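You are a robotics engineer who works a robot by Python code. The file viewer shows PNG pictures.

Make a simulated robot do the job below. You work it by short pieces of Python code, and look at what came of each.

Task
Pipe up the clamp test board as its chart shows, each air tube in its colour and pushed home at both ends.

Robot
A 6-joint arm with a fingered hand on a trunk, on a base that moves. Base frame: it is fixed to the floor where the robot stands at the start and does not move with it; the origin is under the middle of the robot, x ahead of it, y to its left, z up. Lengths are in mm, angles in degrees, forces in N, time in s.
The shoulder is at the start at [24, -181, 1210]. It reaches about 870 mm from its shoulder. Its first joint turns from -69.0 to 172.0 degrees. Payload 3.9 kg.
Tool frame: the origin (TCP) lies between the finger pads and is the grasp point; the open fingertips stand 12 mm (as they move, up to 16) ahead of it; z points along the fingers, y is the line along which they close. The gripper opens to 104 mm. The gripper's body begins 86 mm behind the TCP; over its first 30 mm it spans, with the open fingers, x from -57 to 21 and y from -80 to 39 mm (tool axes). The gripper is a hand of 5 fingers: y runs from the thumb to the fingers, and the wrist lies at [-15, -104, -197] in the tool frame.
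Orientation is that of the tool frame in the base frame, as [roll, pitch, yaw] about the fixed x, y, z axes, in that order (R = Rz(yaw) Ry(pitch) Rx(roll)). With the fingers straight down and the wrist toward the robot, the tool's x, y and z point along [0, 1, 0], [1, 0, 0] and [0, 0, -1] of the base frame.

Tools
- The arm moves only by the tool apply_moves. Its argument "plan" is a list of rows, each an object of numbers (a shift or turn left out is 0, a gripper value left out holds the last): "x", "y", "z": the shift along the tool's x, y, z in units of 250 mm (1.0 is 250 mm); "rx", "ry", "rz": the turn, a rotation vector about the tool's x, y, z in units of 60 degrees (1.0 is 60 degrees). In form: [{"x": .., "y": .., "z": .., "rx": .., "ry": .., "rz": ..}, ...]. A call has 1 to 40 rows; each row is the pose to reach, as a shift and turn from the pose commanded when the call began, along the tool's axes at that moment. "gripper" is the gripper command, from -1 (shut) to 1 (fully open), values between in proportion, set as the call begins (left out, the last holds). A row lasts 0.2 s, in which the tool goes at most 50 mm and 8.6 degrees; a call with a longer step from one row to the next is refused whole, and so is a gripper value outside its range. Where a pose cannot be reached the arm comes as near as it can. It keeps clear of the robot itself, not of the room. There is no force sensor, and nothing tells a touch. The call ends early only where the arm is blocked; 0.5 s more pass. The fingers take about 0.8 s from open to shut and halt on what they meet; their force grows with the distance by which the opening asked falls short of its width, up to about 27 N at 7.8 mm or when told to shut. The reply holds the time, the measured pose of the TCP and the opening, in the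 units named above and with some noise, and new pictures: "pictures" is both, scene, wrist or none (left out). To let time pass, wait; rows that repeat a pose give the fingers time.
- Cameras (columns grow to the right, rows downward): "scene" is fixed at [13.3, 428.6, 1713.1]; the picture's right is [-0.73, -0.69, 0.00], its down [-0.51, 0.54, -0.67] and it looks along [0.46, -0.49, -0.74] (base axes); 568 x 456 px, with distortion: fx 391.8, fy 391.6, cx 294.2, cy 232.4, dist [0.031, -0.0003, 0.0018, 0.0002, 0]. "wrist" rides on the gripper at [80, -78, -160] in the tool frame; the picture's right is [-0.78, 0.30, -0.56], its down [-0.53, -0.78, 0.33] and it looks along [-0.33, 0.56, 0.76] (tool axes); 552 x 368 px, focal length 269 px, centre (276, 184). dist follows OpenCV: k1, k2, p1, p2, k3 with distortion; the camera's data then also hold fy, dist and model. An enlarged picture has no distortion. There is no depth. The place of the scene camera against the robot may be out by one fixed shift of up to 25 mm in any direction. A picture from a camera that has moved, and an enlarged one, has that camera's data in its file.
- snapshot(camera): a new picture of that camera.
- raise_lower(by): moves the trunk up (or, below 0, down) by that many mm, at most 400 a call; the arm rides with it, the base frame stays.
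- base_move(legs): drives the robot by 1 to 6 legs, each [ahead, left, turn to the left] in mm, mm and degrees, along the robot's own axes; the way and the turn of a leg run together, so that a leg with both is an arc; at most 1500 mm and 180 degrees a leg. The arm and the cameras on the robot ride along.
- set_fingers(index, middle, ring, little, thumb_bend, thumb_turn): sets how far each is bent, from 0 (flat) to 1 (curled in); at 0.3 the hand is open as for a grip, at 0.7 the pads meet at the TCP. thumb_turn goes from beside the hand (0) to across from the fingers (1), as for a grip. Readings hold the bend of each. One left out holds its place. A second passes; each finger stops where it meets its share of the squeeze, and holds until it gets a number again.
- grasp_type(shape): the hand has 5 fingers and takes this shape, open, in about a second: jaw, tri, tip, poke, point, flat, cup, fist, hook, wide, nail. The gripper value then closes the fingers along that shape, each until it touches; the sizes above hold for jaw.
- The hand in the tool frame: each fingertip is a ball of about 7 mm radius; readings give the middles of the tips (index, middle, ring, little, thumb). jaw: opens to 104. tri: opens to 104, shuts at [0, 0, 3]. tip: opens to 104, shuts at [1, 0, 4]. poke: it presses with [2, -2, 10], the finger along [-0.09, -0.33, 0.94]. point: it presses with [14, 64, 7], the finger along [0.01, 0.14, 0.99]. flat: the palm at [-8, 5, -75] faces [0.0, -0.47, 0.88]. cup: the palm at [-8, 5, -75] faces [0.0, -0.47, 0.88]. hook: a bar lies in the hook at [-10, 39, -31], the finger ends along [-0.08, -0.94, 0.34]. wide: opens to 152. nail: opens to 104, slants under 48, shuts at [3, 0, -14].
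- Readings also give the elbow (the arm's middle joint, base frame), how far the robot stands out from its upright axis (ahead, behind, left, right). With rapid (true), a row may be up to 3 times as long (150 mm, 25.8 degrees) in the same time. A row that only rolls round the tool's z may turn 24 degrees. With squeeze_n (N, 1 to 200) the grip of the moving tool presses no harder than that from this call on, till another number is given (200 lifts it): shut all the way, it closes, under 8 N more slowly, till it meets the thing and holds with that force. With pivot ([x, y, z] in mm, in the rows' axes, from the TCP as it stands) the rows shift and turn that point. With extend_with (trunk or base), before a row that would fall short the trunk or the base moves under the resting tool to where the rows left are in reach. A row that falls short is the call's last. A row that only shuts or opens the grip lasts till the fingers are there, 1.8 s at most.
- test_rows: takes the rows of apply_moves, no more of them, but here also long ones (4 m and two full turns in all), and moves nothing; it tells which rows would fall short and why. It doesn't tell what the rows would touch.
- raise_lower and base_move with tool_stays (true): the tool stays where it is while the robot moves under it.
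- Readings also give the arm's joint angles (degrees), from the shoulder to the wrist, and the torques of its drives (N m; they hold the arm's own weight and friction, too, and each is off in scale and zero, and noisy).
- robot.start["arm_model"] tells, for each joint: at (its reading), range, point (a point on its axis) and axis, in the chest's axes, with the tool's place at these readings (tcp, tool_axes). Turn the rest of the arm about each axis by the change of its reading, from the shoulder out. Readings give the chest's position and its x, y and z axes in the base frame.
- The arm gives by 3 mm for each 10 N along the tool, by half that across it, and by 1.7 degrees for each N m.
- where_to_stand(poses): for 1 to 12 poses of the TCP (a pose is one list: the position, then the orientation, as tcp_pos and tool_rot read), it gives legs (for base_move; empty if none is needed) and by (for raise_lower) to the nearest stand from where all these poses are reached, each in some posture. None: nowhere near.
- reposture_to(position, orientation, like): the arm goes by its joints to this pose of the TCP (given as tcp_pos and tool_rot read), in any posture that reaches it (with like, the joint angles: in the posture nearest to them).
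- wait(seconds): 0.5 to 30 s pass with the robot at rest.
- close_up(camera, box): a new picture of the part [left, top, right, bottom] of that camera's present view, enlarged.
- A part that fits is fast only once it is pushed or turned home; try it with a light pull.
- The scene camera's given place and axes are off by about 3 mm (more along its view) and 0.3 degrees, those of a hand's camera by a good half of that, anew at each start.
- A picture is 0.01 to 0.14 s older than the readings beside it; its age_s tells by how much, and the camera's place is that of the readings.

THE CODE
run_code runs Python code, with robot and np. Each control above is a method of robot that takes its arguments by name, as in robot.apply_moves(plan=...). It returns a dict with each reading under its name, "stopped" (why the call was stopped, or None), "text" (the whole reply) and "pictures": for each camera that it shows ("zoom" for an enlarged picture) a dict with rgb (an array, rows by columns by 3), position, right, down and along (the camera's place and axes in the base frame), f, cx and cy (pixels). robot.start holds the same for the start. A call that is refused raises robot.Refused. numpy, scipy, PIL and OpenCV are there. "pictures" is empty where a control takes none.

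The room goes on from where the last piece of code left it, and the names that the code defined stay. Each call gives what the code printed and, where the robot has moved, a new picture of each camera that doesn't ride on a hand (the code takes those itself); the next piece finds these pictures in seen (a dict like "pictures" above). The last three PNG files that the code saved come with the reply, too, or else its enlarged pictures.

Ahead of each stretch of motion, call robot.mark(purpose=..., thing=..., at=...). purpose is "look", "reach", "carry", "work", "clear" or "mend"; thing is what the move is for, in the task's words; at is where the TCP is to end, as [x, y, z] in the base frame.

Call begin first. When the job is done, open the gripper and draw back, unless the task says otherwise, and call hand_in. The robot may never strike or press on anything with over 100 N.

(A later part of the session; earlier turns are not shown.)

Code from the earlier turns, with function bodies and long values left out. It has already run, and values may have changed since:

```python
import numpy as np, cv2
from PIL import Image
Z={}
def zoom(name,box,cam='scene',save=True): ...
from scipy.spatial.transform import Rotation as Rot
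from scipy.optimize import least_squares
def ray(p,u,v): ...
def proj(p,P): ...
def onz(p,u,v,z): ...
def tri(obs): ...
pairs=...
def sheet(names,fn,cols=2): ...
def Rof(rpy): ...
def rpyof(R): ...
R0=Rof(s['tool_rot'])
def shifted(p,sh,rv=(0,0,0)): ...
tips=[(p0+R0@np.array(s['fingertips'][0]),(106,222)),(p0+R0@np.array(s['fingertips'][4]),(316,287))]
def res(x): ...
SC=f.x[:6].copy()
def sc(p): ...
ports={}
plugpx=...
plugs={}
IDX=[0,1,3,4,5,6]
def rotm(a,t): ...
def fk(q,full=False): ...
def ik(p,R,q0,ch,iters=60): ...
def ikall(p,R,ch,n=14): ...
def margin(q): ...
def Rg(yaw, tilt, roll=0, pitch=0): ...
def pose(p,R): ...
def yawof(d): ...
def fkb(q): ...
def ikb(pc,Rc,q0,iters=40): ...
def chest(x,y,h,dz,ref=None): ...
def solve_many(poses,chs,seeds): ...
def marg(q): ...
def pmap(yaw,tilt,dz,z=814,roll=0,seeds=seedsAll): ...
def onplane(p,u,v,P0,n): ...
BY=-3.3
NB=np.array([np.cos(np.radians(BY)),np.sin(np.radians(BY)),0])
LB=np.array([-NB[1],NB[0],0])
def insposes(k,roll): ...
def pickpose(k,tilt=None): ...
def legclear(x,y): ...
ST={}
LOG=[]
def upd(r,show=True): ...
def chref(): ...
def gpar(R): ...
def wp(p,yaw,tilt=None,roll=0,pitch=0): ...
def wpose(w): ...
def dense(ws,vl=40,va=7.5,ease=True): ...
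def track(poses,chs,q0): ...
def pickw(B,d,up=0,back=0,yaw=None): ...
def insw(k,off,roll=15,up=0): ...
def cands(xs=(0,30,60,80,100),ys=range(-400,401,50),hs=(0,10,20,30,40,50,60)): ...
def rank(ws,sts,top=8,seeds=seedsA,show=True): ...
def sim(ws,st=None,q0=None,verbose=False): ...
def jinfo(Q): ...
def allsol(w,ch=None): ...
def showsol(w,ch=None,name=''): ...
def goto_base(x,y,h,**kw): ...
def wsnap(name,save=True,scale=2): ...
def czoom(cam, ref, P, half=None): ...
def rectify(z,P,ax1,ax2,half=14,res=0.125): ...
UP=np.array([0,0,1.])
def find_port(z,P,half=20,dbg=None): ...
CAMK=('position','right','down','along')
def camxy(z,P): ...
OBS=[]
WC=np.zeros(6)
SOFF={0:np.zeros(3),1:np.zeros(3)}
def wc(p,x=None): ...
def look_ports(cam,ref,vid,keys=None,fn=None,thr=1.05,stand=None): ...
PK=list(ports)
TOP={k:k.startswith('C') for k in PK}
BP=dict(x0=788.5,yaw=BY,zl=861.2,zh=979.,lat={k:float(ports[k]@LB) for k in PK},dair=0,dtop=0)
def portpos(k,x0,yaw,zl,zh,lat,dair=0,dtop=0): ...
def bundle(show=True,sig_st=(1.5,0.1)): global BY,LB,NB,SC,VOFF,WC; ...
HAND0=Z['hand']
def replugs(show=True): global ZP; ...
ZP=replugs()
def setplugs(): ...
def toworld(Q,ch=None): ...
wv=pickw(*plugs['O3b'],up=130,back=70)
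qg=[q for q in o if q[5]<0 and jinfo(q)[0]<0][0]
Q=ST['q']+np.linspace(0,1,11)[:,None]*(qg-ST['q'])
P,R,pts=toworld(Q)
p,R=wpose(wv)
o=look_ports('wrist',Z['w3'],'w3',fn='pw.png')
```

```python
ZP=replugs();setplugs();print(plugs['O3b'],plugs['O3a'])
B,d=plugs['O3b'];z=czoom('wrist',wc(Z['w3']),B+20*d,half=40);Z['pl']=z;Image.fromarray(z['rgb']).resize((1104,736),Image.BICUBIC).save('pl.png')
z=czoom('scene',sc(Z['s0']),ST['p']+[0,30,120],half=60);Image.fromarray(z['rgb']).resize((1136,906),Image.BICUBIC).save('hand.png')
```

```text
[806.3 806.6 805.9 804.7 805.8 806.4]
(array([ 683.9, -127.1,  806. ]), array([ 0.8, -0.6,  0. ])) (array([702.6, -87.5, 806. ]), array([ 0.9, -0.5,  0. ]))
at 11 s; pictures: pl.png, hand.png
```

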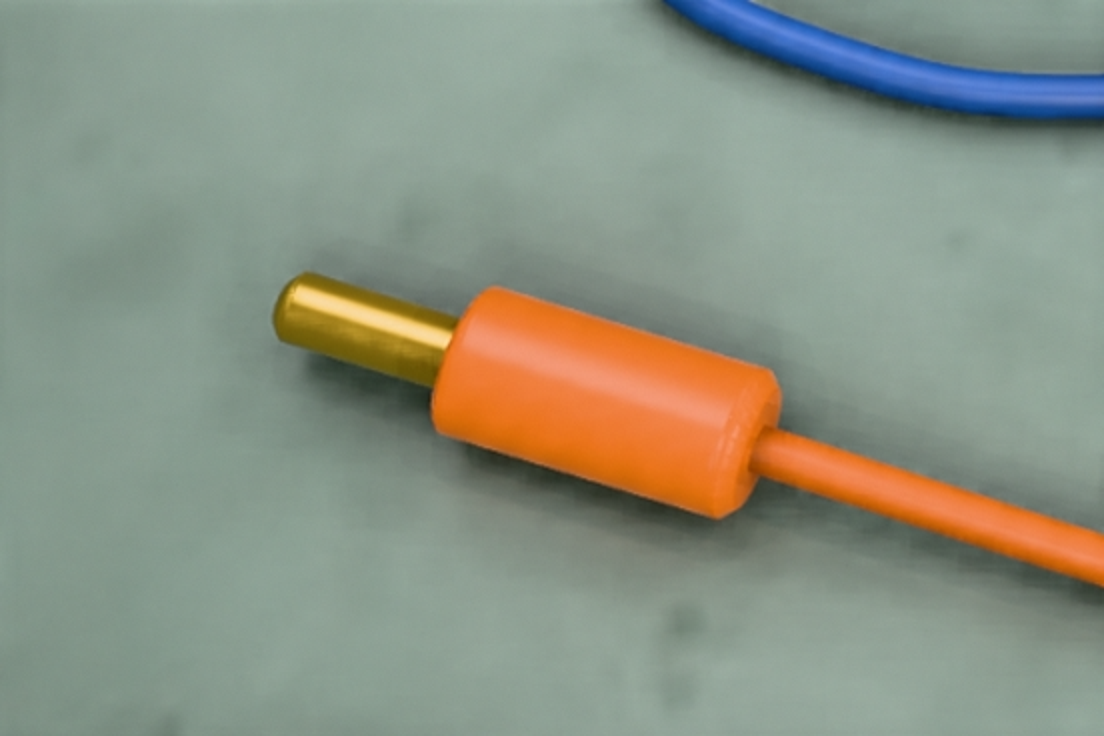

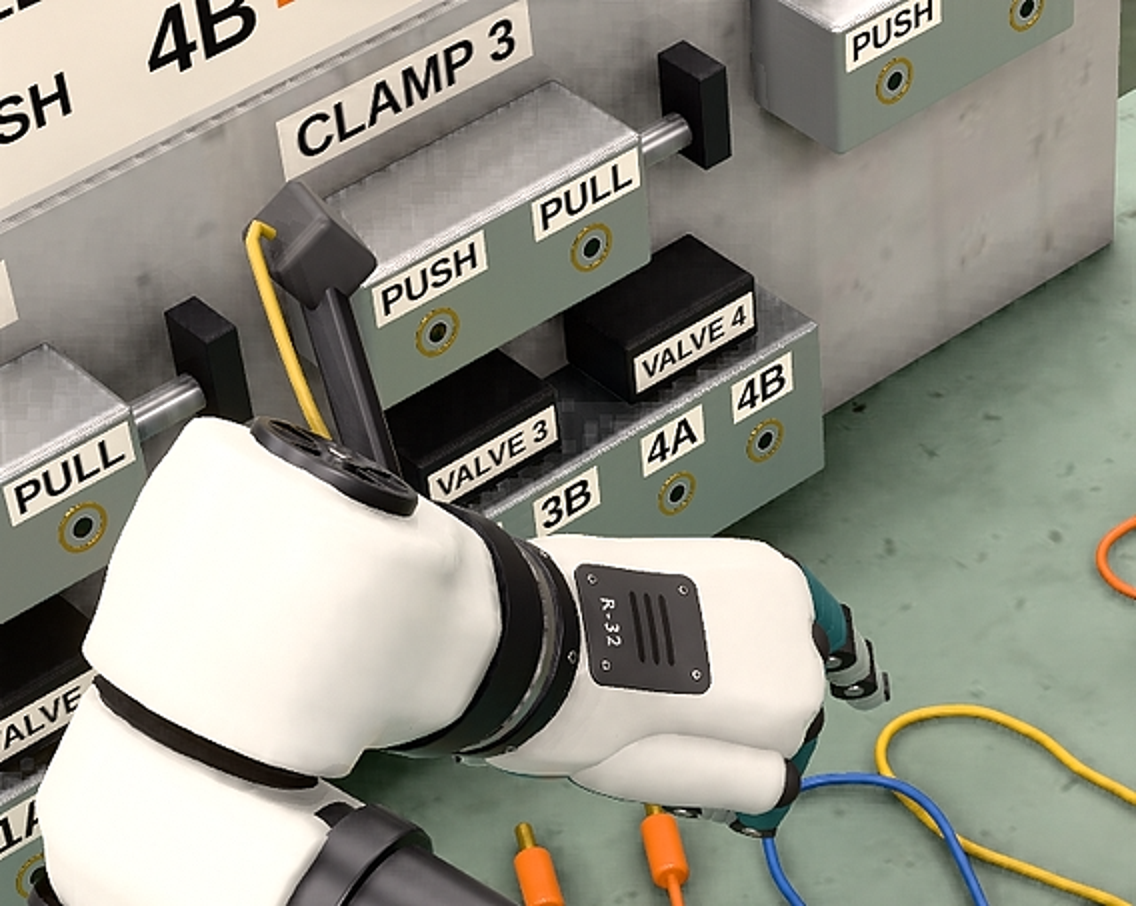

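```python
from scipy import ndimage as ndi
from scipy.spatial import ConvexHull
DIM=dict(R=6.5,L=26.,r=3.,l=16.)
def projN(z,X):
    X=X-z['position'];w=X@z['along'];return np.stack([z['cx']+z['f']*(X@z['right'])/w,z['cy']+z['f']*(X@z['down'])/w],-1)
def colmask(rgb,col):
    f=cv2.GaussianBlur(rgb.astype(np.float32),(0,0),0.8);R_,G_,B_=f[...,0],f[...,1],f[...,2]
    warm=((R_-B_)/(R_+B_+20)>0.16)&(R_>G_*0.93)
    m=warm|((B_-R_)/(R_+B_+20)>0.2)&(B_>G_*1.18) if col=='B' else warm
    m=ndi.binary_closing(m,iterations=2);return ndi.binary_fill_holes(m)
def sdf(m): return (ndi.distance_transform_edt(~m)-ndi.distance_transform_edt(m)+np.where(m,.5,-.5)).astype(np.float32)
def rings(F,a,prof,n=72):
    e1=np.cross(a,[0.3,0.2,1]);e1/=np.linalg.norm(e1);e2=np.cross(a,e1);t=np.linspace(0,2*np.pi,n,endpoint=False)
    C=np.cos(t)[:,None]*e1+np.sin(t)[:,None]*e2
    return np.vstack([F+s_*a+r_*C for s_,r_ in prof])
def profs(D): return [(-D['L'],D['R']-1),(-D['L']+1,D['R']),(-1,D['R']),(0,D['R']-1)],[(0,D['r']),(D['l']-1.2,D['r']),(D['l'],D['r']-1.2)]
def silh(z,F,a,D,smin=-99):
    # outline samples as (i,j,t) on the hulls of body and pin; F is the middle of the body's front face
    pb,pp=profs(D);X=[rings(F,a,pb),rings(F,a,pp)];U=[projN(z,x) for x in X];H=[ConvexHull(u) for u in U];off=[0,len(X[0])];out=[]
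    tb=projN(z,np.array([F-D['L']*a,F-(D['L']+15)*a]));sc_=z['f']/((F-z['position'])@z['along'])
    for k in(0,1):
        v=H[k].vertices;P=U[k][v];Ls=np.r_[0,np.cumsum(np.linalg.norm(np.roll(P,-1,0)-P,axis=1))]
        for s_ in np.arange(0,Ls[-1],0.5*sc_):
            i=np.searchsorted(Ls,s_,'right')-1;t=(s_-Ls[i])/(Ls[i+1]-Ls[i]);i0,i1=v[i],v[(i+1)%len(v)];u=U[k][i0]*(1-t)+U[k][i1]*t
            if (H[1-k].equations[:,:2]@u+H[1-k].equations[:,2]).max()<0.6*sc_: continue
            w=np.clip((u-tb[0])@(tb[1]-tb[0])/((tb[1]-tb[0])**2).sum(),0,1)
            if np.linalg.norm(u-tb[0]-w*(tb[1]-tb[0]))<3*sc_: continue
            if ((X[k][i0]*(1-t)+X[k][i1]*t)-F)@a<smin: continue
            out.append((i0+off[k],i1+off[k],t))
    o=np.array(out);return o[:,0].astype(int),o[:,1].astype(int),o[:,2:3],sc_
def fit_plug(views,col,model,x0,prior=None,smin=-99,fn=None,scales=(2,0.6,0.25,0.15)):
    SD=[sdf(colmask(z['rgb'],col)) for z in views];x=np.array(x0,float)
    for fs in scales:
        F,a,D=model(x);SI=[silh(z,F,a,D,smin) for z in views]
        def pts(x,k):
            F,a,D=model(x);pb,pp=profs(D);U=projN(views[k],np.vstack([rings(F,a,pb),rings(F,a,pp)]));i,j,t,s_=SI[k];return U[i]*(1-t)+U[j]*t
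        def rr(x):
            o=[]
            for k in range(len(views)):
                u=pts(x,k);e=ndi.map_coordinates(SD[k],[u[:,1],u[:,0]],order=1,mode='nearest')/SI[k][3]
                o.append(np.sign(e)*np.sqrt(np.log1p((e/fs)**2))*0.5)
            rr.n=np.concatenate(o)
            if prior: o.append(prior(x))
            return np.concatenate(o)
        x=least_squares(rr,x,diff_step=None,x_scale=1,max_nfev=40).x
    rr(x);good=float((np.abs(rr.n)<0.6).mean())
    if fn:
        ims=[]
        for k,z in enumerate(views):
            u=pts(x,k);c=u.mean(0);hw=32*SI[k][3];S=600/(2*hw)
            M=np.array([[S,0,300-S*c[0]],[0,S,225-S*c[1]]]);im=cv2.warpAffine(z['rgb'],M,(600,450),flags=cv2.INTER_CUBIC)
            for p in u@M[:,:2].T+M[:,2]: cv2.circle(im,(int(round(p[0])),int(round(p[1]))),1,(255,0,255),-1)
            ims.append(im)
        Image.fromarray(np.hstack(ims)).save(fn)
    return x,good
def dirv(yaw,pitch=0): return np.array([np.cos(np.radians(yaw))*np.cos(np.radians(pitch)),np.sin(np.radians(yaw))*np.cos(np.radians(pitch)),np.sin(np.radians(pitch))])
zs=sc(czoom('scene',sc(Z['s0']),B+20*d))
F0=B+26*d
x,g=fit_plug([wc(Z['pl']),sc(Z['t2'])],'O',lambda x:(x[:3],dirv(x[3]),dict(R=x[4],L=x[5],r=x[6],l=x[7])),np.r_[F0,yawof(d),6.5,26,3,16],fn='fit.png');print(np.round(x,2).tolist(),g)
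```

```text
[707.37, -141.74, 806.04, -33.53, 6.44, 26.36, 3.03, 15.66] 0.6752136752136753
at 11 s; pictures: fit.png
```

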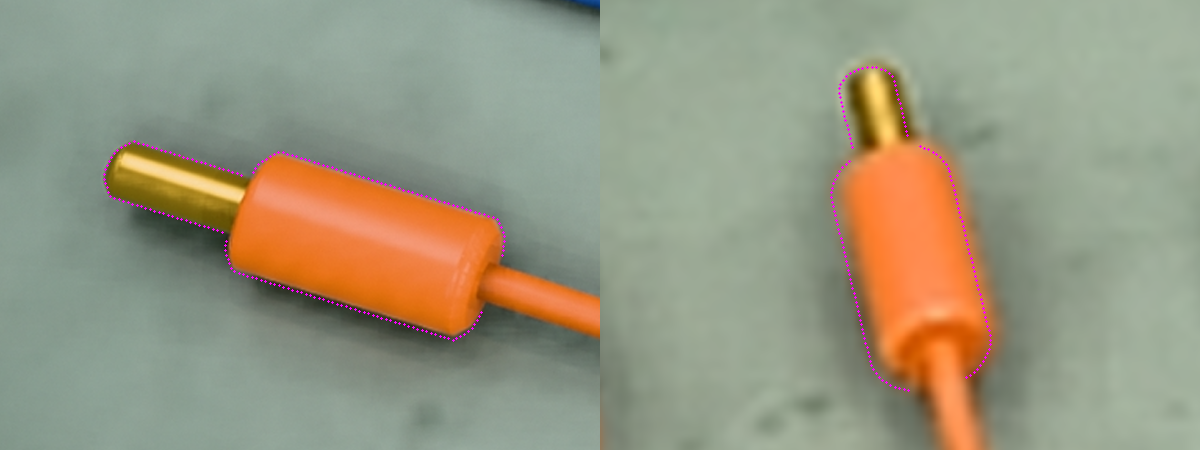

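```python
DIM=dict(R=6.4,L=26.3,r=3.0,l=15.8)
def rows_from(poses,p0=None,R0_=None):
    p0=ST['p'] if p0 is None else p0;R0_=ST['R'] if R0_ is None else R0_;out=[]
    for p,R in poses:
        d=R0_.T@(p-p0)/250;rv=np.degrees(Rot.from_matrix(R0_.T@R).as_rotvec())/60
        out.append(dict(x=float(d[0]),y=float(d[1]),z=float(d[2]),rx=float(rv[0]),ry=float(rv[1]),rz=float(rv[2])))
    return out
def gval(op): return float(np.clip(op/52-1,-1,1))
def run(poses,op=None,test=True,show=True,ref=None,**kw):
    rows=rows_from(poses,*(ref or (None,None)))
    if test:
        t=robot.test_rows(plan=rows)
        ST['test']=t
        if 'short' in t['text'] and not t['text'].lower().startswith(('no row','none','all')): print('TEST:',t['text']);return None
    if op is not None: kw['gripper']=gval(op)
    r=upd(robot.apply_moves(plan=rows,**kw),show);ST['cmd']=poses[-1]
    return r
def curw(yaw_near=None):
    g=gpar(ST['R'])
    if yaw_near is not None: g[0]+=360*np.round((yaw_near-g[0])/360)
    return wp(ST['p'],g[0],g[1],g[2])
Fp=x[:3].copy();yw=x[3];dp=dirv(yw)
Cg=Fp-13*dp
ws=[curw(),wp(Cg+[0,0,35],yw)]
ps=[wpose(w) for w in dense(ws)]
t=robot.test_rows(plan=rows_from(ps));print(t)
```

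```text
{'stopped': None, 'text': 'every row is in reach\nfingertips at the last pose, as now bent (base frame): [[666.0, -184.0, 841.0], [673.0, -115.0, 879.0], [659.0, -102.0, 878.0], [649.0, -94.0, 878.0], [731.0, -86.0, 841.0]]', 'every row is in reach': '', 'fingertips at the last pose, as now bent (base frame)': [[666.0, -184.0, 841.0], [673.0, -115.0, 879.0], [659.0, -102.0, 878.0], [649.0, -94.0, 878.0], [731.0, -86.0, 841.0]], 'pictures': {}}
at 11 s; pictures: scene
```

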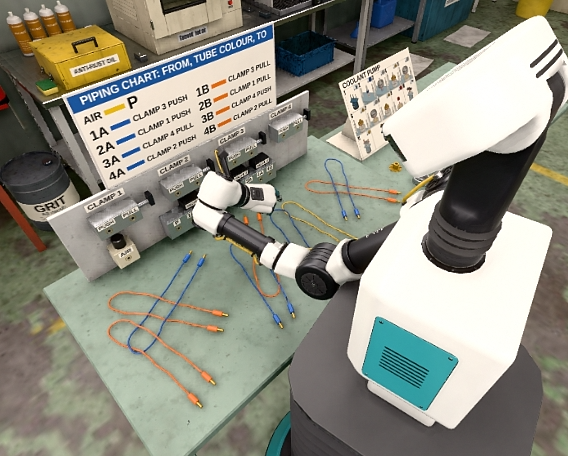

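```python
def run(poses,op=None,test=True,show=True,ref=None,**kw):
    rows=rows_from(poses,*(ref or (None,None)))
    if test:
        t=robot.test_rows(plan=rows)
        if not t['text'].startswith('every row is in reach'): raise RuntimeError('TEST: '+t['text'])
    if op is not None: kw['gripper']=gval(op)
    r=upd(robot.apply_moves(plan=rows,**kw),show);ST['cmd']=poses[-1]
    return r
r=run(ps,op=24)
print(r['bend'],r['fingertips'])
wsnap('w4');z=czoom('wrist',wc(Z['w4']),ST['p']-[0,0,15],half=70);Z['pl']=z;Image.fromarray(z['rgb']).resize((1104,736),Image.BICUBIC).save('pl.png')
```

```text
t 11.7 stop None tcp [697.6, -135.8, 842.6] [-180.0, -30.1, -33.4] open 37.7 idx [2.3, 24.3, -13.1] thumb [2.6, -27.5, -14.8] 
  q [42.3, -3.9, 0.0, 36.9, -47.9, -91.2, 151.3] base [73.2, 97.9, 9.8] chest [55.5, 92.4, 1282.8]
[0.69, 0.93, 0.95, 0.96, 0.41, 1.0] [[2.3, 24.3, -13.1], [-9.0, -3.6, -47.0], [-24.2, -6.8, -55.9], [-37.2, -8.8, -61.8], [2.6, -27.5, -14.8]]
at 12 s; pictures: scene, w4.png, pl.png
```

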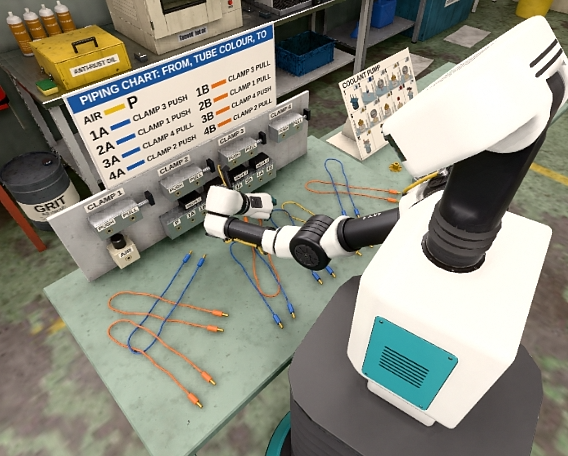

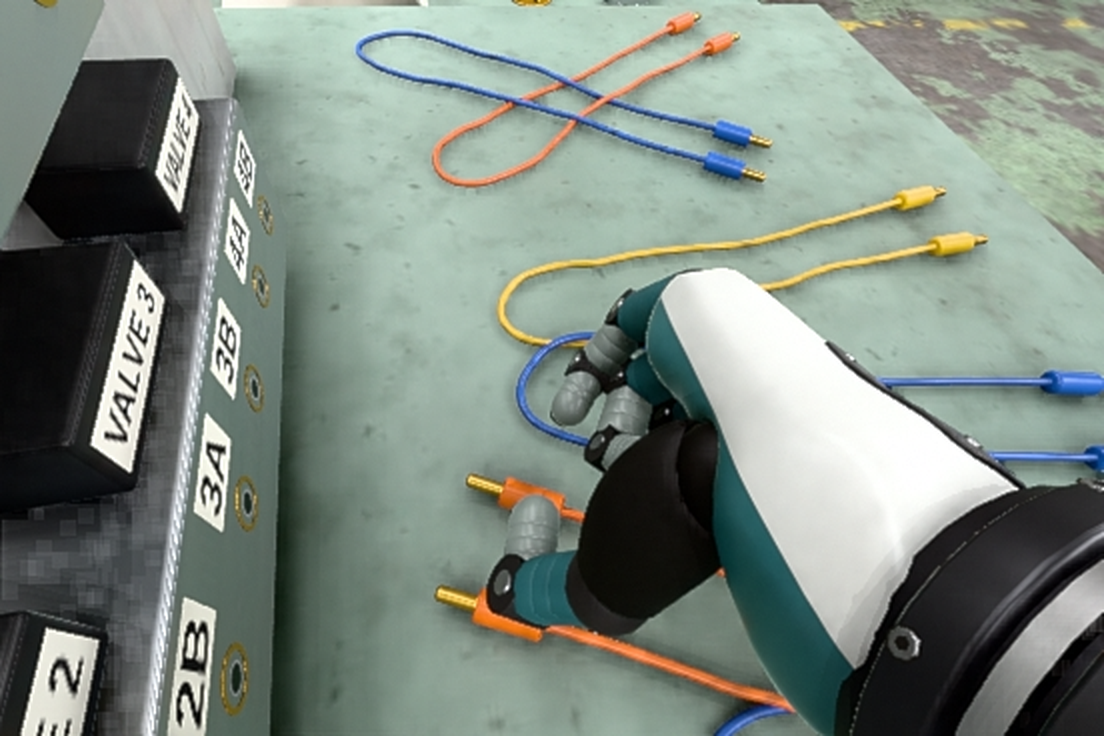

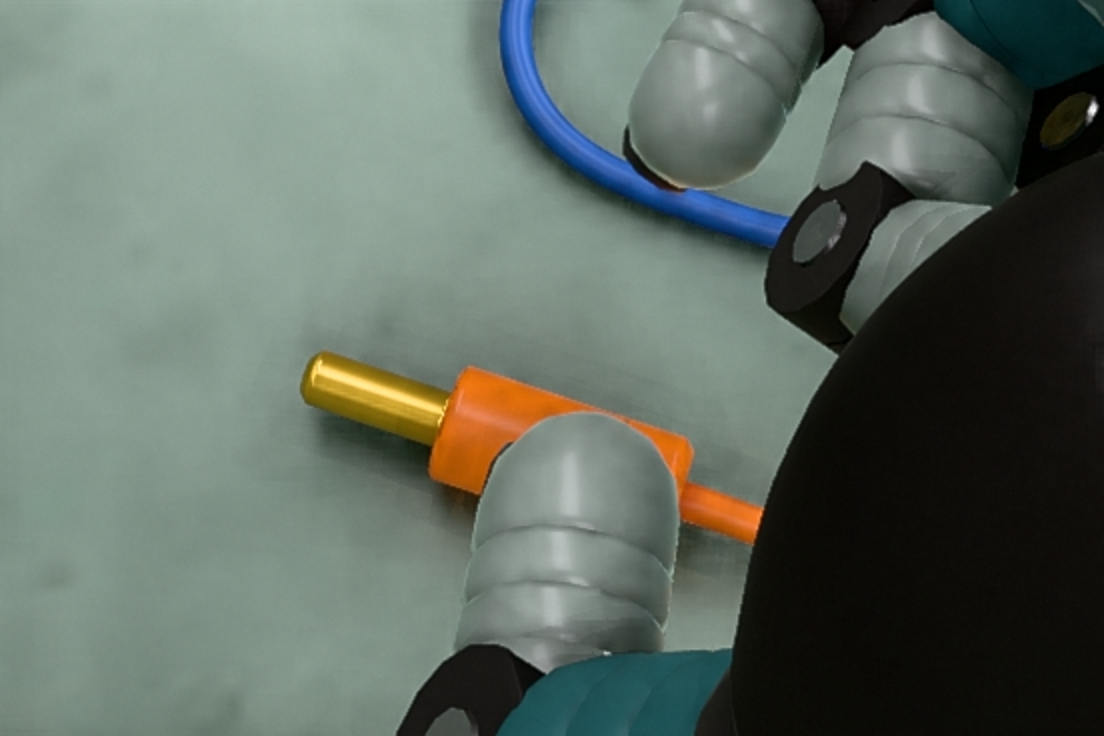

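```python
r=upd(robot.grasp_type(shape='tip'));print(r['bend'],r['fingertips'])
wsnap('w5');o=look_ports('wrist',Z['w5'],'w5',fn='pw.png');bundle(1)
z=czoom('wrist',wc(Z['w5']),Fp);Z['pl']=z
x,g=fit_plug([wc(z)],'O',lambda x:(x[:3],dirv(x[3]),DIM),np.r_[Fp,yw],fn='fit.png');print(np.round(x,2).tolist(),g)
x,g=fit_plug([wc(z)],'O',lambda x:(np.r_[x[:2],806.3],dirv(x[2]),DIM),np.r_[Fp[:2],yw],fn='fit.png');print(np.round(x,2).tolist(),g)
```

```text
t 13.0 stop None tcp [697.4, -135.3, 842.9] [-180.0, -30.1, -33.3] open 95.0 idx [-0.3, 52.8, 4.2] thumb [2.0, -58.0, 1.6] 
  q [42.3, -4.0, 0.0, 37.0, -47.8, -91.2, 151.2] base [73.2, 97.9, 9.8] chest [55.1, 92.6, 1282.8]
[0.33, 0.93, 0.95, 0.96, 0.31, 0.97] [[-0.3, 52.8, 4.2], [-9.0, -3.6, -47.0], [-25.9, -7.4, -55.2], [-36.4, -8.7, -62.7], [2.0, -58.0, 1.6]]
SC [-2.35, -0.88, -8.13, -0.02, 0.08, 0.11] WC [0.08, -1.6, -2.99, 0.01, -0.11, -0.09] sd [0.81, 0.65, 1.08, 0.07, 0.05, 0.13]
board [792.94, -2.36, 854.75, 974.75, -0.05, -0.09] sd [1.42, 0.13, 1.32, 1.22, 0.35, 0.14]
stands {0: [-0.0, -0.0, -0.0], 1: [-0.8, -0.56, 0.04]} rms 0.038 max 0.12
[706.82, -140.99, 806.85, -33.28] 0.7766497461928934
[706.76, -141.19, -33.25] 0.7715736040609137
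at 13 s; pictures: scene, w5.png, pw.png, fit.png
```

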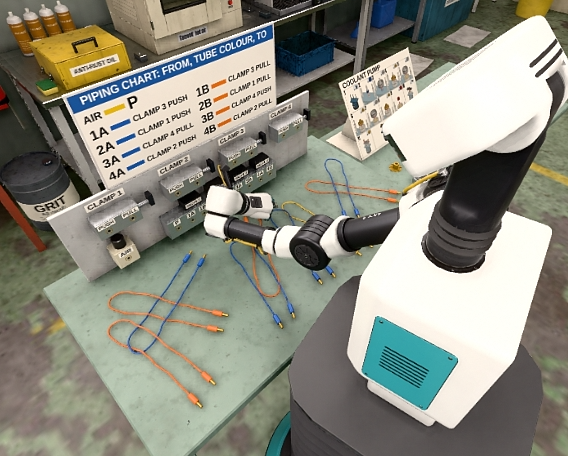

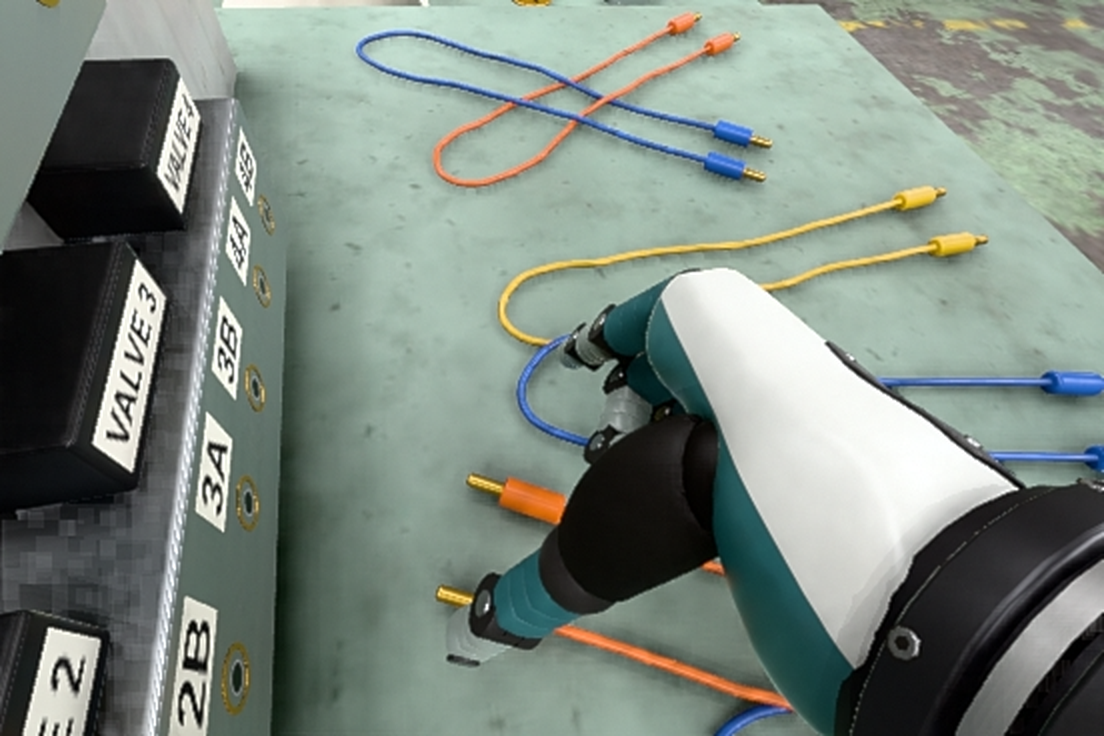

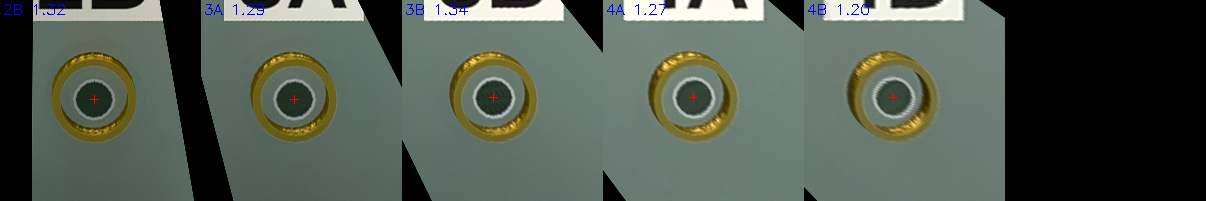

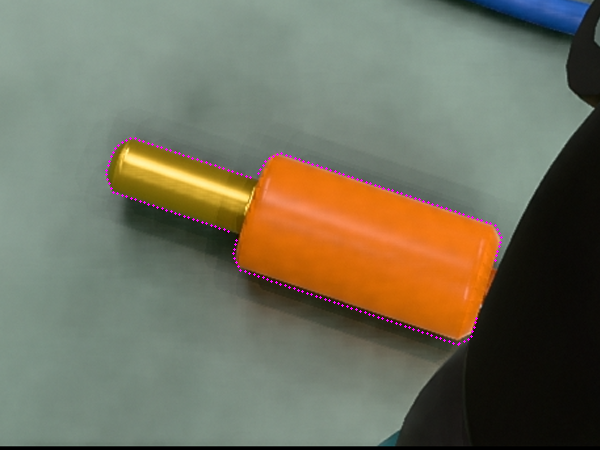

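```python
# keep track of the commanded pose, as the rows count from it
pc_,Rc_=wpose(wv);pm_=np.array(LOG[-3]['tcp_pos']);Rm_=Rof(LOG[-3]['tool_rot'])
ST['cp']=pc_+Rc_@Rm_.T@(ps[-1][0]-pm_);ST['cR']=Rc_@Rm_.T@ps[-1][1];print(ST['cp'],rpyof(ST['cR']))
def run(poses,op=None,test=True,show=True,**kw):
    rows=rows_from(poses,ST['cp'],ST['cR'])
    if test:
        t=robot.test_rows(plan=rows)
        if not t['text'].startswith('every row is in reach'): raise RuntimeError('TEST: '+t['text'])
    if op is not None: kw['gripper']=gval(op)
    r=upd(robot.apply_moves(plan=rows,**kw),False);ST['cp'],ST['cR']=poses[-1][0].copy(),poses[-1][1].copy()
    e=ST['p']-ST['cp'];er=np.degrees(Rot.from_matrix(ST['R']@ST['cR'].T).as_rotvec())
    if show: print('t',r['time_s'],'stop',r['stopped'],'tcp',ST['p'],'err',e,er,'open',r['opening'],r['fingertips'][0],r['fingertips'][4],'q',np.round(ST['q'][IDX]).astype(int))
    if r['stopped'] or np.linalg.norm(e)>12: print(r['text']);ST['cp'],ST['cR']=ST['p'].copy(),ST['R'].copy();raise RuntimeError('stopped')
    return r
ZT=800.0
Fp=np.r_[x[:2],806.3];yw=x[2];dp=dirv(yw)
G=Fp-(13+2.6)*dp;G[2]=809.8
r=run([wpose(wp(G+[0,0,h],yw)) for h in (29,25,20,10,3,0)],op=24)
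wsnap('w6');z=czoom('wrist',wc(Z['w6']),ST['p'],half=46);Image.fromarray(z['rgb']).resize((1104,736),Image.BICUBIC).save('pl.png');print(r['joint torques'])
```

```text
[ 697.2 -135.4  842.6] [180.  -30.2 -33.4]
t 14.8 stop None tcp [ 694.1 -134.   811.6] err [ 0.4 -1.4  1.8] [ 0.2 -0.2 -0.2] open 22.3 [1.8, 9.7, 2.3] [2.3, -13.3, 1.2] q [ 44  -4  28 -48 -86 157]
[17.83, 1.02, 0.95, 6.4, -1.15, -0.23, -0.02]
at 15 s; pictures: scene, w6.png, pl.png
```

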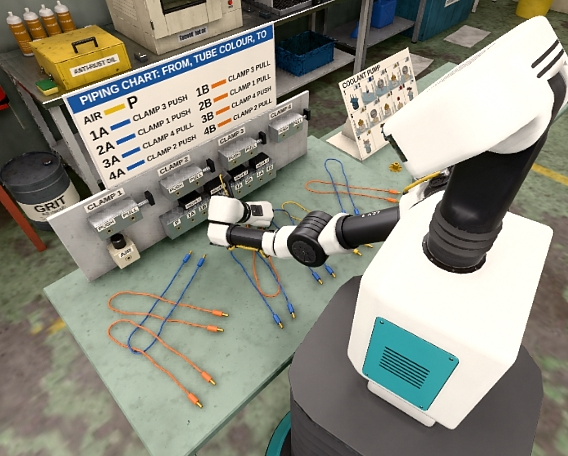

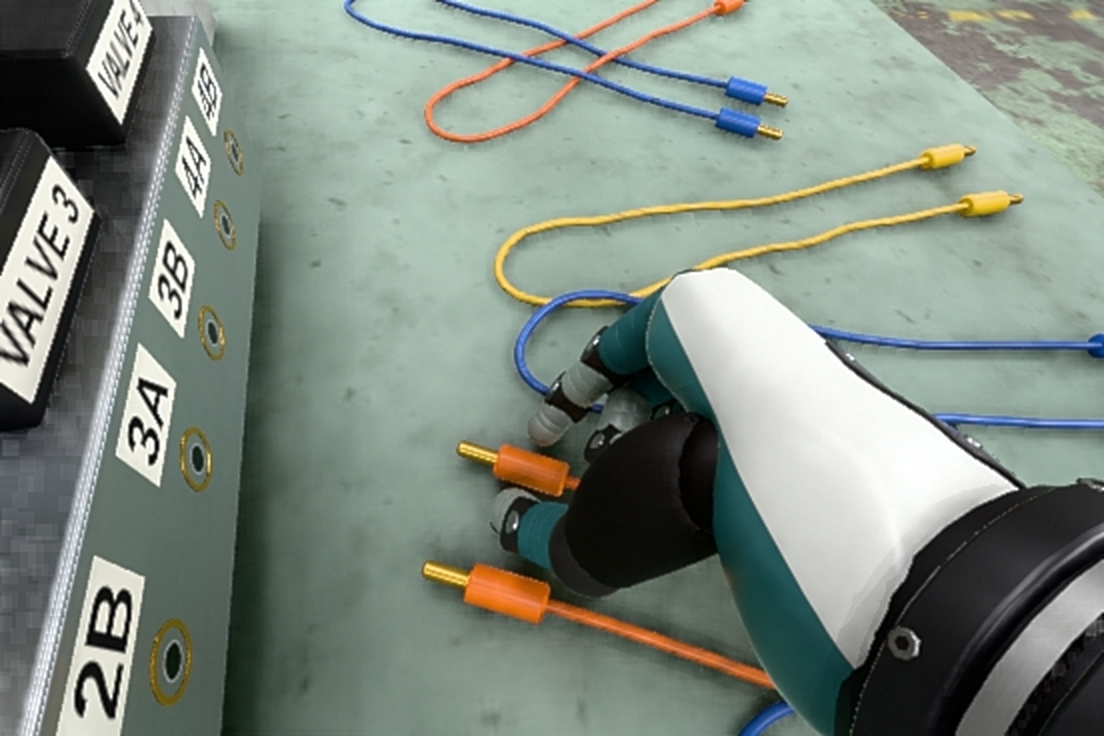

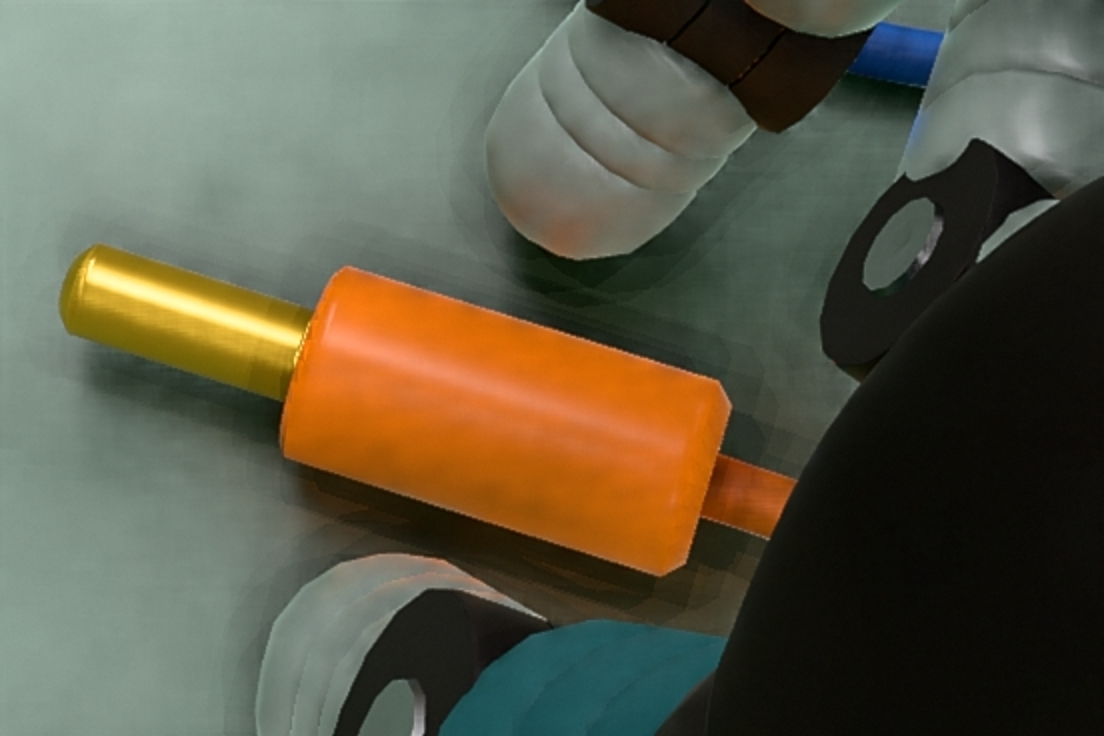

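```python
print(ST['r']['text'])
zc=wc(z)
for t in ST['tips'][[0,4]]: print(proj(zc,ST['p']+ST['R']@t)*2)
x2,g=fit_plug([zc],'O',lambda x:(x[:3],dirv(x[3]),DIM),np.r_[Fp,yw]);print(np.round(x2,2).tolist(),g,'in tool',ST['R'].T@(x2[:3]-13*dirv(x2[3])-ST['p']))
for nm,uv in [('index',(580,165)),('thumb',(375,668))]:
    for zz in (807,809,811): print(nm,zz,ST['R'].T@(onz(zc,uv[0]/2,uv[1]/2,zz)-ST['p']))
print('px per mm',2*zc['f']/((ST['p']-zc['position'])@zc['along']))
```

```text
time_s: 14.8
tcp_pos: [694.1, -134.0, 811.6]
tool_rot: [-179.7, -30.1, -33.6]
opening: 22.3
shape: tip
bend: [0.7, 0.94, 0.96, 0.97, 0.62, 1.0]
fingertips: [[1.8, 9.7, 2.3], [-8.6, -3.5, -48.7], [-24.8, -7.3, -56.3], [-35.4, -8.6, -63.2], [2.3, -13.3, 1.2]]
joint angles: [44.1, -4.0, 0.0, 27.5, -47.8, -86.0, 157.0]
joint torques: [17.83, 1.02, 0.95, 6.4, -1.15, -0.23, -0.02]
elbow: [364.0, -11.6, 1064.4]
joints allow a turn about the tool's z of: [20.0, -320.0]
trunk travel left (down, up): [-385.0, 72.0]
robot x, y, heading: [73.2, 97.9, 9.8]
stands out: [603.0, 311.0, 284.0, 363.0]
chest position: [55.0, 92.8, 1283.1]
chest axes: [[0.9846, 0.1743, -0.0161], [-0.1743, 0.9847, 0.0015], [0.0162, 0.0013, 0.9999]]
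[556.4 229.2]
[438.7 551.7]
[708.54, -133.31, 820.88, -34.42] 0.42346938775510207 in tool [ 3.5 -8.8 -8.7]
index 807 [ 0.3 16.4  5.4]
index 809 [ 1.2 15.3  3.6]
index 811 [ 2.  14.3  1.8]
thumb 807 [  1.3 -19.5   6.2]
thumb 809 [  2.1 -20.2   4.3]
thumb 811 [  3.  -20.8   2.5]
px per mm 16.35931461506234
at 15 s; pictures: none, as the robot has not moved
```

```python
r=upd(robot.wait(seconds=0.5));print(r['bend'])
wsnap('w6',save=False);z=czoom('wrist',wc(Z['w6']),ST['p']+10*dp,half=46);zc=wc(z)
x2,g=fit_plug([zc],'O',lambda x:(np.r_[x[:2],806.3],dirv(x[2]),DIM),np.r_[Fp[:2],yw],fn='fit.png');print(np.round(x2,2).tolist(),g,Fp,yw)
Image.fromarray((colmask(z['rgb'],'O')*255).astype(np.uint8)).save('m.png')
```

```text
t 15.8 stop None tcp [693.8, -133.3, 813.3] [-179.8, -30.2, -33.5] open 25.7 idx [0.6, 19.0, 3.8] thumb [1.1, -23.7, 2.9] 
  q [44.1, -3.9, 0.0, 27.7, -48.0, -86.2, 156.9] base [73.2, 97.8, 9.8] chest [54.7, 92.5, 1283.1]
[0.6, 0.93, 0.95, 0.96, 0.59, 1.0]
[707.89, -140.66, -32.43] 0.711340206185567 [ 706.8 -141.2  806.3] -33.253002893427606
at 16 s; pictures: scene, fit.png, m.png
```

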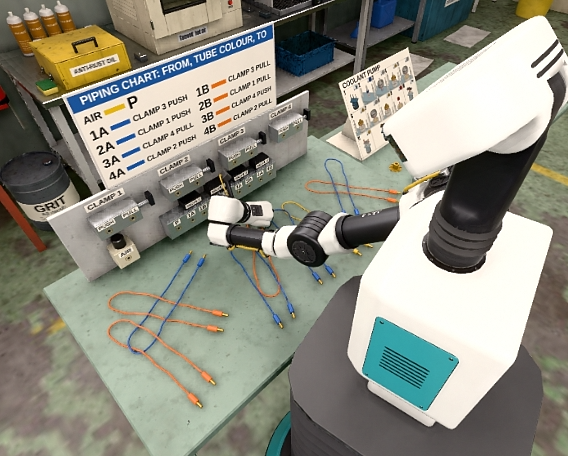

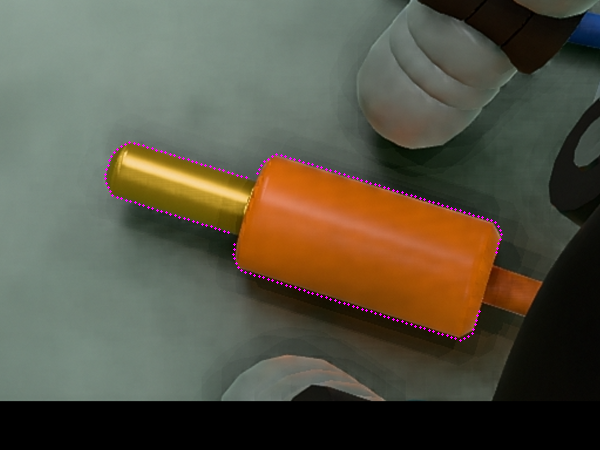

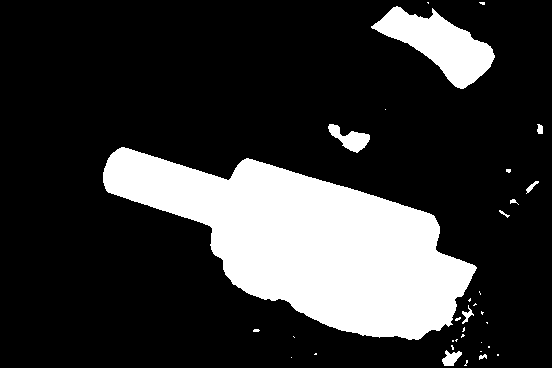

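```python
tips=[]
def bundle(show=True,sig_st=(1.0,0.07)):
    global SC,WC,BY,NB,LB,VOFF
    vids=sorted({o['vid'] for o in OBS if o['cam']=='wrist'});stds=sorted({o['stand'] for o in OBS if o['cam']=='wrist'})
    nv,ns=len(vids),len(stds)
    ki=np.array([PK.index(o['k']) for o in OBS]);isw=np.array([o['cam']=='wrist' for o in OBS])
    vi=np.array([vids.index(o['vid']) if o['cam']=='wrist' else 0 for o in OBS]);si=np.array([stds.index(o['stand']) if o['cam']=='wrist' else 0 for o in OBS])
    Cp=np.array([o['z']['position'] for o in OBS]);Cr=np.array([[o['z'][a] for a in CAMK[1:]] for o in OBS]);TR=np.array([o['z'].get('tR',np.eye(3)) for o in OBS]);XY=np.array([o['xy'] for o in OBS])
    def un(x): return x[:6],x[6:12],x[12:18],x[18:36],x[36:36+6*nv].reshape(nv,6),x[36+6*nv:].reshape(ns,3)
    def rr(x):
        s_,w_,b,lat,v,st=un(x)
        P=np.array([portpos(k,b[0],b[1],b[2],b[3],lat[i],b[4],b[5]) for i,k in enumerate(PK)])[ki]
        sh=np.where(isw[:,None],TR@w_[:3]+v[vi,:3],s_[:3]);rv=np.where(isw[:,None],TR@w_[3:]+v[vi,3:],s_[3:])
        a=np.radians(st[si,2])*isw;c0=Cp-[600,0,0]
        sh=sh+np.c_[st[si,0]*isw-a*c0[:,1],st[si,1]*isw+a*c0[:,0],0*a];rv=rv+np.c_[0*a,0*a,np.degrees(a)]
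        d=Rot.from_rotvec(np.radians(rv)).inv().apply(P-Cp-sh);c=np.einsum('nij,nj->ni',Cr,d)
        e=(c[:,:2]/c[:,2:]-XY)*c[:,2:]
        sig=0.06+c[:,2:]*0.00006
        out=[(e/sig).ravel(),s_[:3]/15,s_[3:]/0.3,w_[:3]/1.5,w_[3:]/0.2,b[4:]/0.3,(v/[.25,.25,.25,.06,.06,.06]).ravel(),(st/[sig_st[0],sig_st[0],sig_st[1]]).ravel(),st[0]/0.01,[(b[2]-ZLP[0])/ZLP[1]]]
        rr.e=e
        return np.concatenate(out)
    x0=np.r_[SC,WC,BP['x0'],BP['yaw'],BP['zl'],BP['zh'],BP['dair'],BP['dtop'],[BP['lat'][k] for k in PK],np.zeros(6*nv+3*ns)]
    f=least_squares(rr,x0,loss='soft_l1',f_scale=3,x_scale='jac');rr(f.x)
    s_,w_,b,lat,v,st=un(f.x);SC=s_.copy();WC=w_.copy()
    BP.update(x0=b[0],yaw=b[1],zl=b[2],zh=b[3],dair=b[4],dtop=b[5],lat=dict(zip(PK,lat)))
    BY=b[1];NB=np.array([np.cos(np.radians(BY)),np.sin(np.radians(BY)),0]);LB=np.array([-NB[1],NB[0],0])
    for i,k in enumerate(PK): ports[k]=portpos(k,b[0],b[1],b[2],b[3],lat[i],b[4],b[5])
    for i,k in enumerate(stds): SOFF[k]=st[i].copy()
    VOFF=dict(zip(vids,v))
    if show:
        sd=np.sqrt(np.diag(np.linalg.inv(f.jac.T@f.jac)))
        print('SC',np.round(SC,2).tolist(),'WC',np.round(WC,2).tolist(),'sd',np.round(sd[6:12],2).tolist());print('board',np.round(b,2).tolist(),'sd',np.round(sd[12:18],2).tolist(),'cost',round(f.cost,1))
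        print('stands',{k:np.round(SOFF[k],2).tolist() for k in stds[-4:]},'rms',np.sqrt((rr.e**2).mean()).round(3),'max',np.abs(rr.e).max().round(2))
        if show>1: print('lat',np.round(lat,1).tolist());print({k:np.round(VOFF[k],2).tolist() for k in vids[-6:]})
o=look_ports('wrist',Z['w6'],'w6')
ZLP=(858,50);bundle(2)
zc=wc(z)
def tri_plug():
    return fit_plug([wc(z),wc(Z['pl']),sc(Z['t2'])],'O',lambda x:(x[:3],dirv(x[3]),DIM),np.r_[Fp+[0,0,BP['zl']-854.75],yw],fn='fit.png')
def colmask(rgb,col):
    f=cv2.GaussianBlur(rgb.astype(np.float32),(0,0),0.8);R_,G_,B_=f[...,0],f[...,1],f[...,2]
    warm=((R_-B_)/(R_+B_+20)>0.2)&(R_>G_*0.93)&(R_-B_>48)
    m=warm|((B_-R_)/(R_+B_+20)>0.2)&(B_>G_*1.18)&(B_-R_>40) if col=='B' else warm
    m=ndi.binary_closing(m,iterations=2);return ndi.binary_fill_holes(m)
x2,g=tri_plug();print(np.round(x2,2).tolist(),g)
```

```text
SC [-0.28, -1.03, -12.69, -0.08, 0.05, 0.08] WC [-0.36, -1.08, -0.31, -0.02, -0.12, -0.11] sd [0.71, 0.53, 1.44, 0.05, 0.05, 0.12]
board [793.76, -2.32, 852.67, 972.45, 0.03, -0.07] sd [1.14, 0.13, 1.51, 1.48, 0.17, 0.11] cost 13.2
stands {0: [0.0, 0.0, -0.0], 1: [-0.49, -0.43, 0.04]} rms 0.031 max 0.1
lat [280.6, 292.6, 228.8, 121.0, 72.1, 30.2, -17.7, -59.5, -107.5, -149.4, -197.3, -239.3, 93.2, 29.3, -106.4, -170.4, -306.2, -370.1]
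{'w0': [0.03, 0.03, -0.06, 0.03, -0.02, -0.04], 'w2': [-0.04, -0.05, 0.03, -0.01, 0.01, 0.03], 'w3': [0.1, 0.36, 0.02, 0.03, 0.02, 0.09], 'w5': [0.21, -0.01, 0.2, -0.01, -0.05, -0.05], 'w6': [-0.32, -0.32, -0.19, 0.0, 0.05, -0.01]}
[707.15, -142.32, 803.57, -33.14] 0.45054945054945056
at 16 s; pictures: fit.png
```

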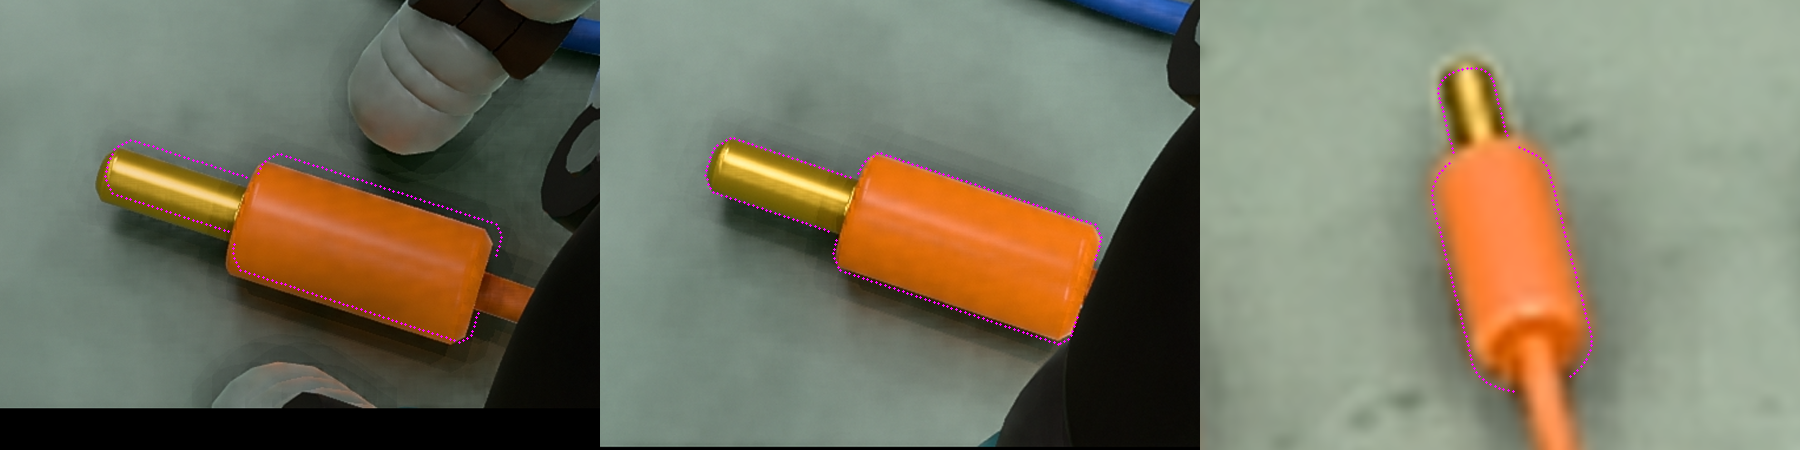

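```python
def overlay_tips(z,fn,scale=2,extra=()):
    im=np.array(Image.fromarray(z['rgb']).resize((z['rgb'].shape[1]*scale,z['rgb'].shape[0]*scale),Image.BICUBIC))
    for t in list(ST['tips'])+list(extra):
        P=ST['p']+ST['R']@t;u=(proj(z,P)+.5)*scale-.5;rad=7*scale*z['f']/((P-z['position'])@z['along'])
        cv2.circle(im,(int(u[0]),int(u[1])),int(rad),(255,0,255),1)
    Image.fromarray(im).save(fn)
z=czoom('wrist',wc(Z['w6']),ST['p'],half=70);overlay_tips(wc(z),'a.png')
z=czoom('scene',sc(Z['s0']),ST['p']);overlay_tips(sc(z),'b.png')
print([ (l['tcp_pos'],l['joint torques']) for l in LOG[-4:]])
```

```text
[([697.6, -135.8, 842.6], [18.1, -0.32, 0.93, 7.33, -1.47, -0.27, -0.06]), ([697.4, -135.3, 842.9], [17.97, 0.35, 0.79, 7.02, -1.41, -0.2, 0.0]), ([694.1, -134.0, 811.6], [17.83, 1.02, 0.95, 6.4, -1.15, -0.23, -0.02]), ([693.8, -133.3, 813.3], [15.43, -0.61, 0.69, 5.7, -0.28, -0.04, -0.21])]
at 16 s; pictures: a.png, b.png
```

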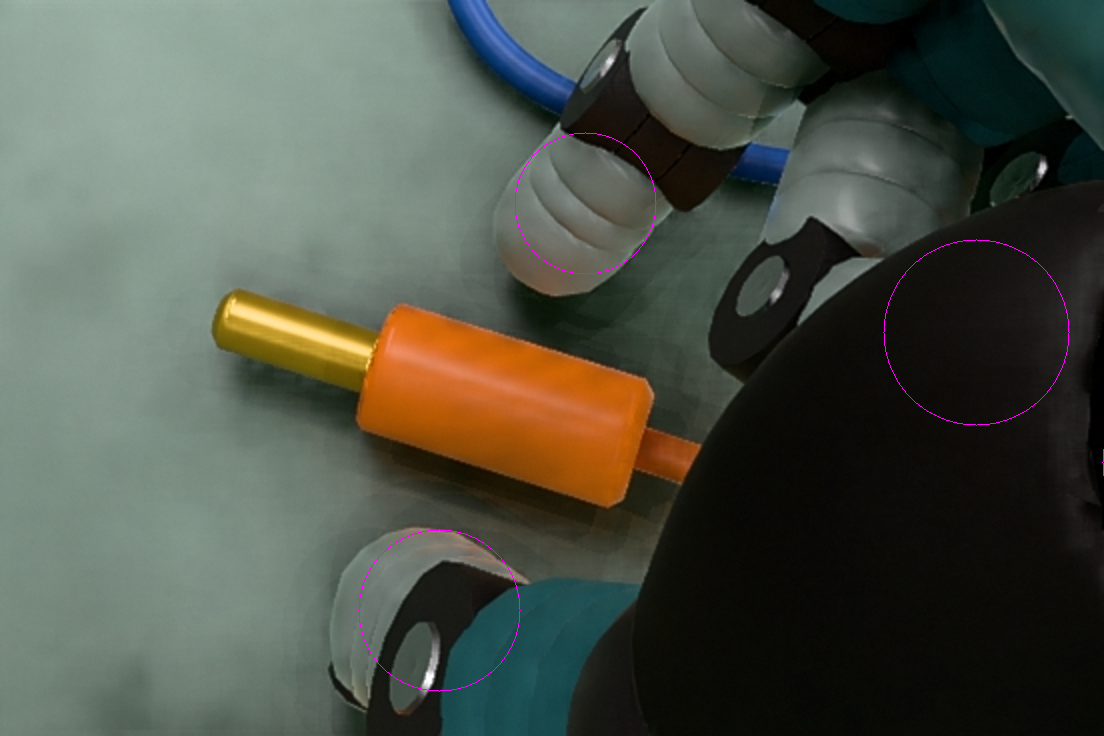

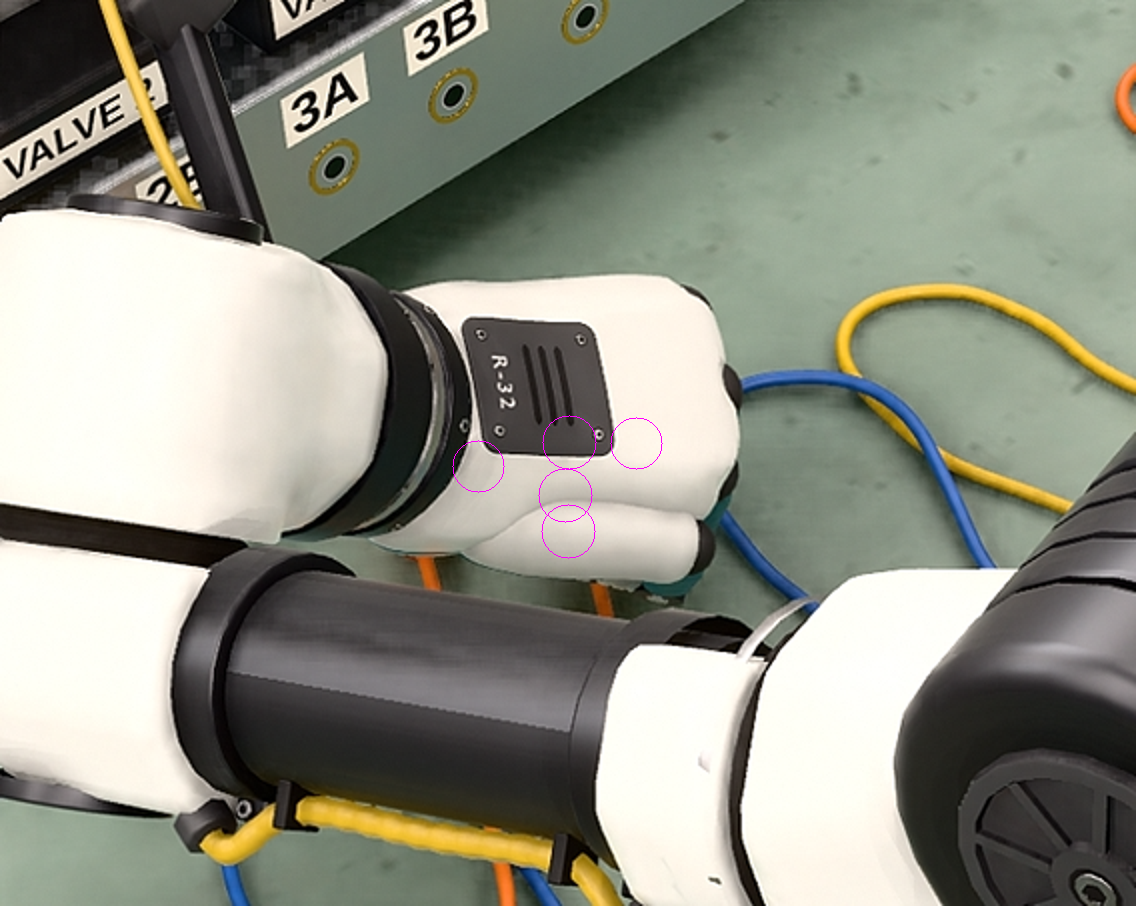

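```python
zz=sc(HAND0);im=np.array(Image.fromarray(zz['rgb']).resize((568*3,453*3),Image.BICUBIC))
pp=np.array([327.8,-581.5,1286.1]);RR=Rof([-179.9,-0.2,89.9])
for t in [[0.4,58.2,2.5],[-8.7,-4.1,-42.7],[0.1,-59.1,2.6]]:
    P=pp+RR@np.array(t);u=(proj(zz,P)+.5)*3-.5;rad=21*zz['f']/((P-zz['position'])@zz['along']);cv2.circle(im,(int(u[0]),int(u[1])),int(rad),(255,0,255),1)
Image.fromarray(im[350:1000,200:1150]).save('a.png')
```

```text
at 16 s; pictures: a.png
```

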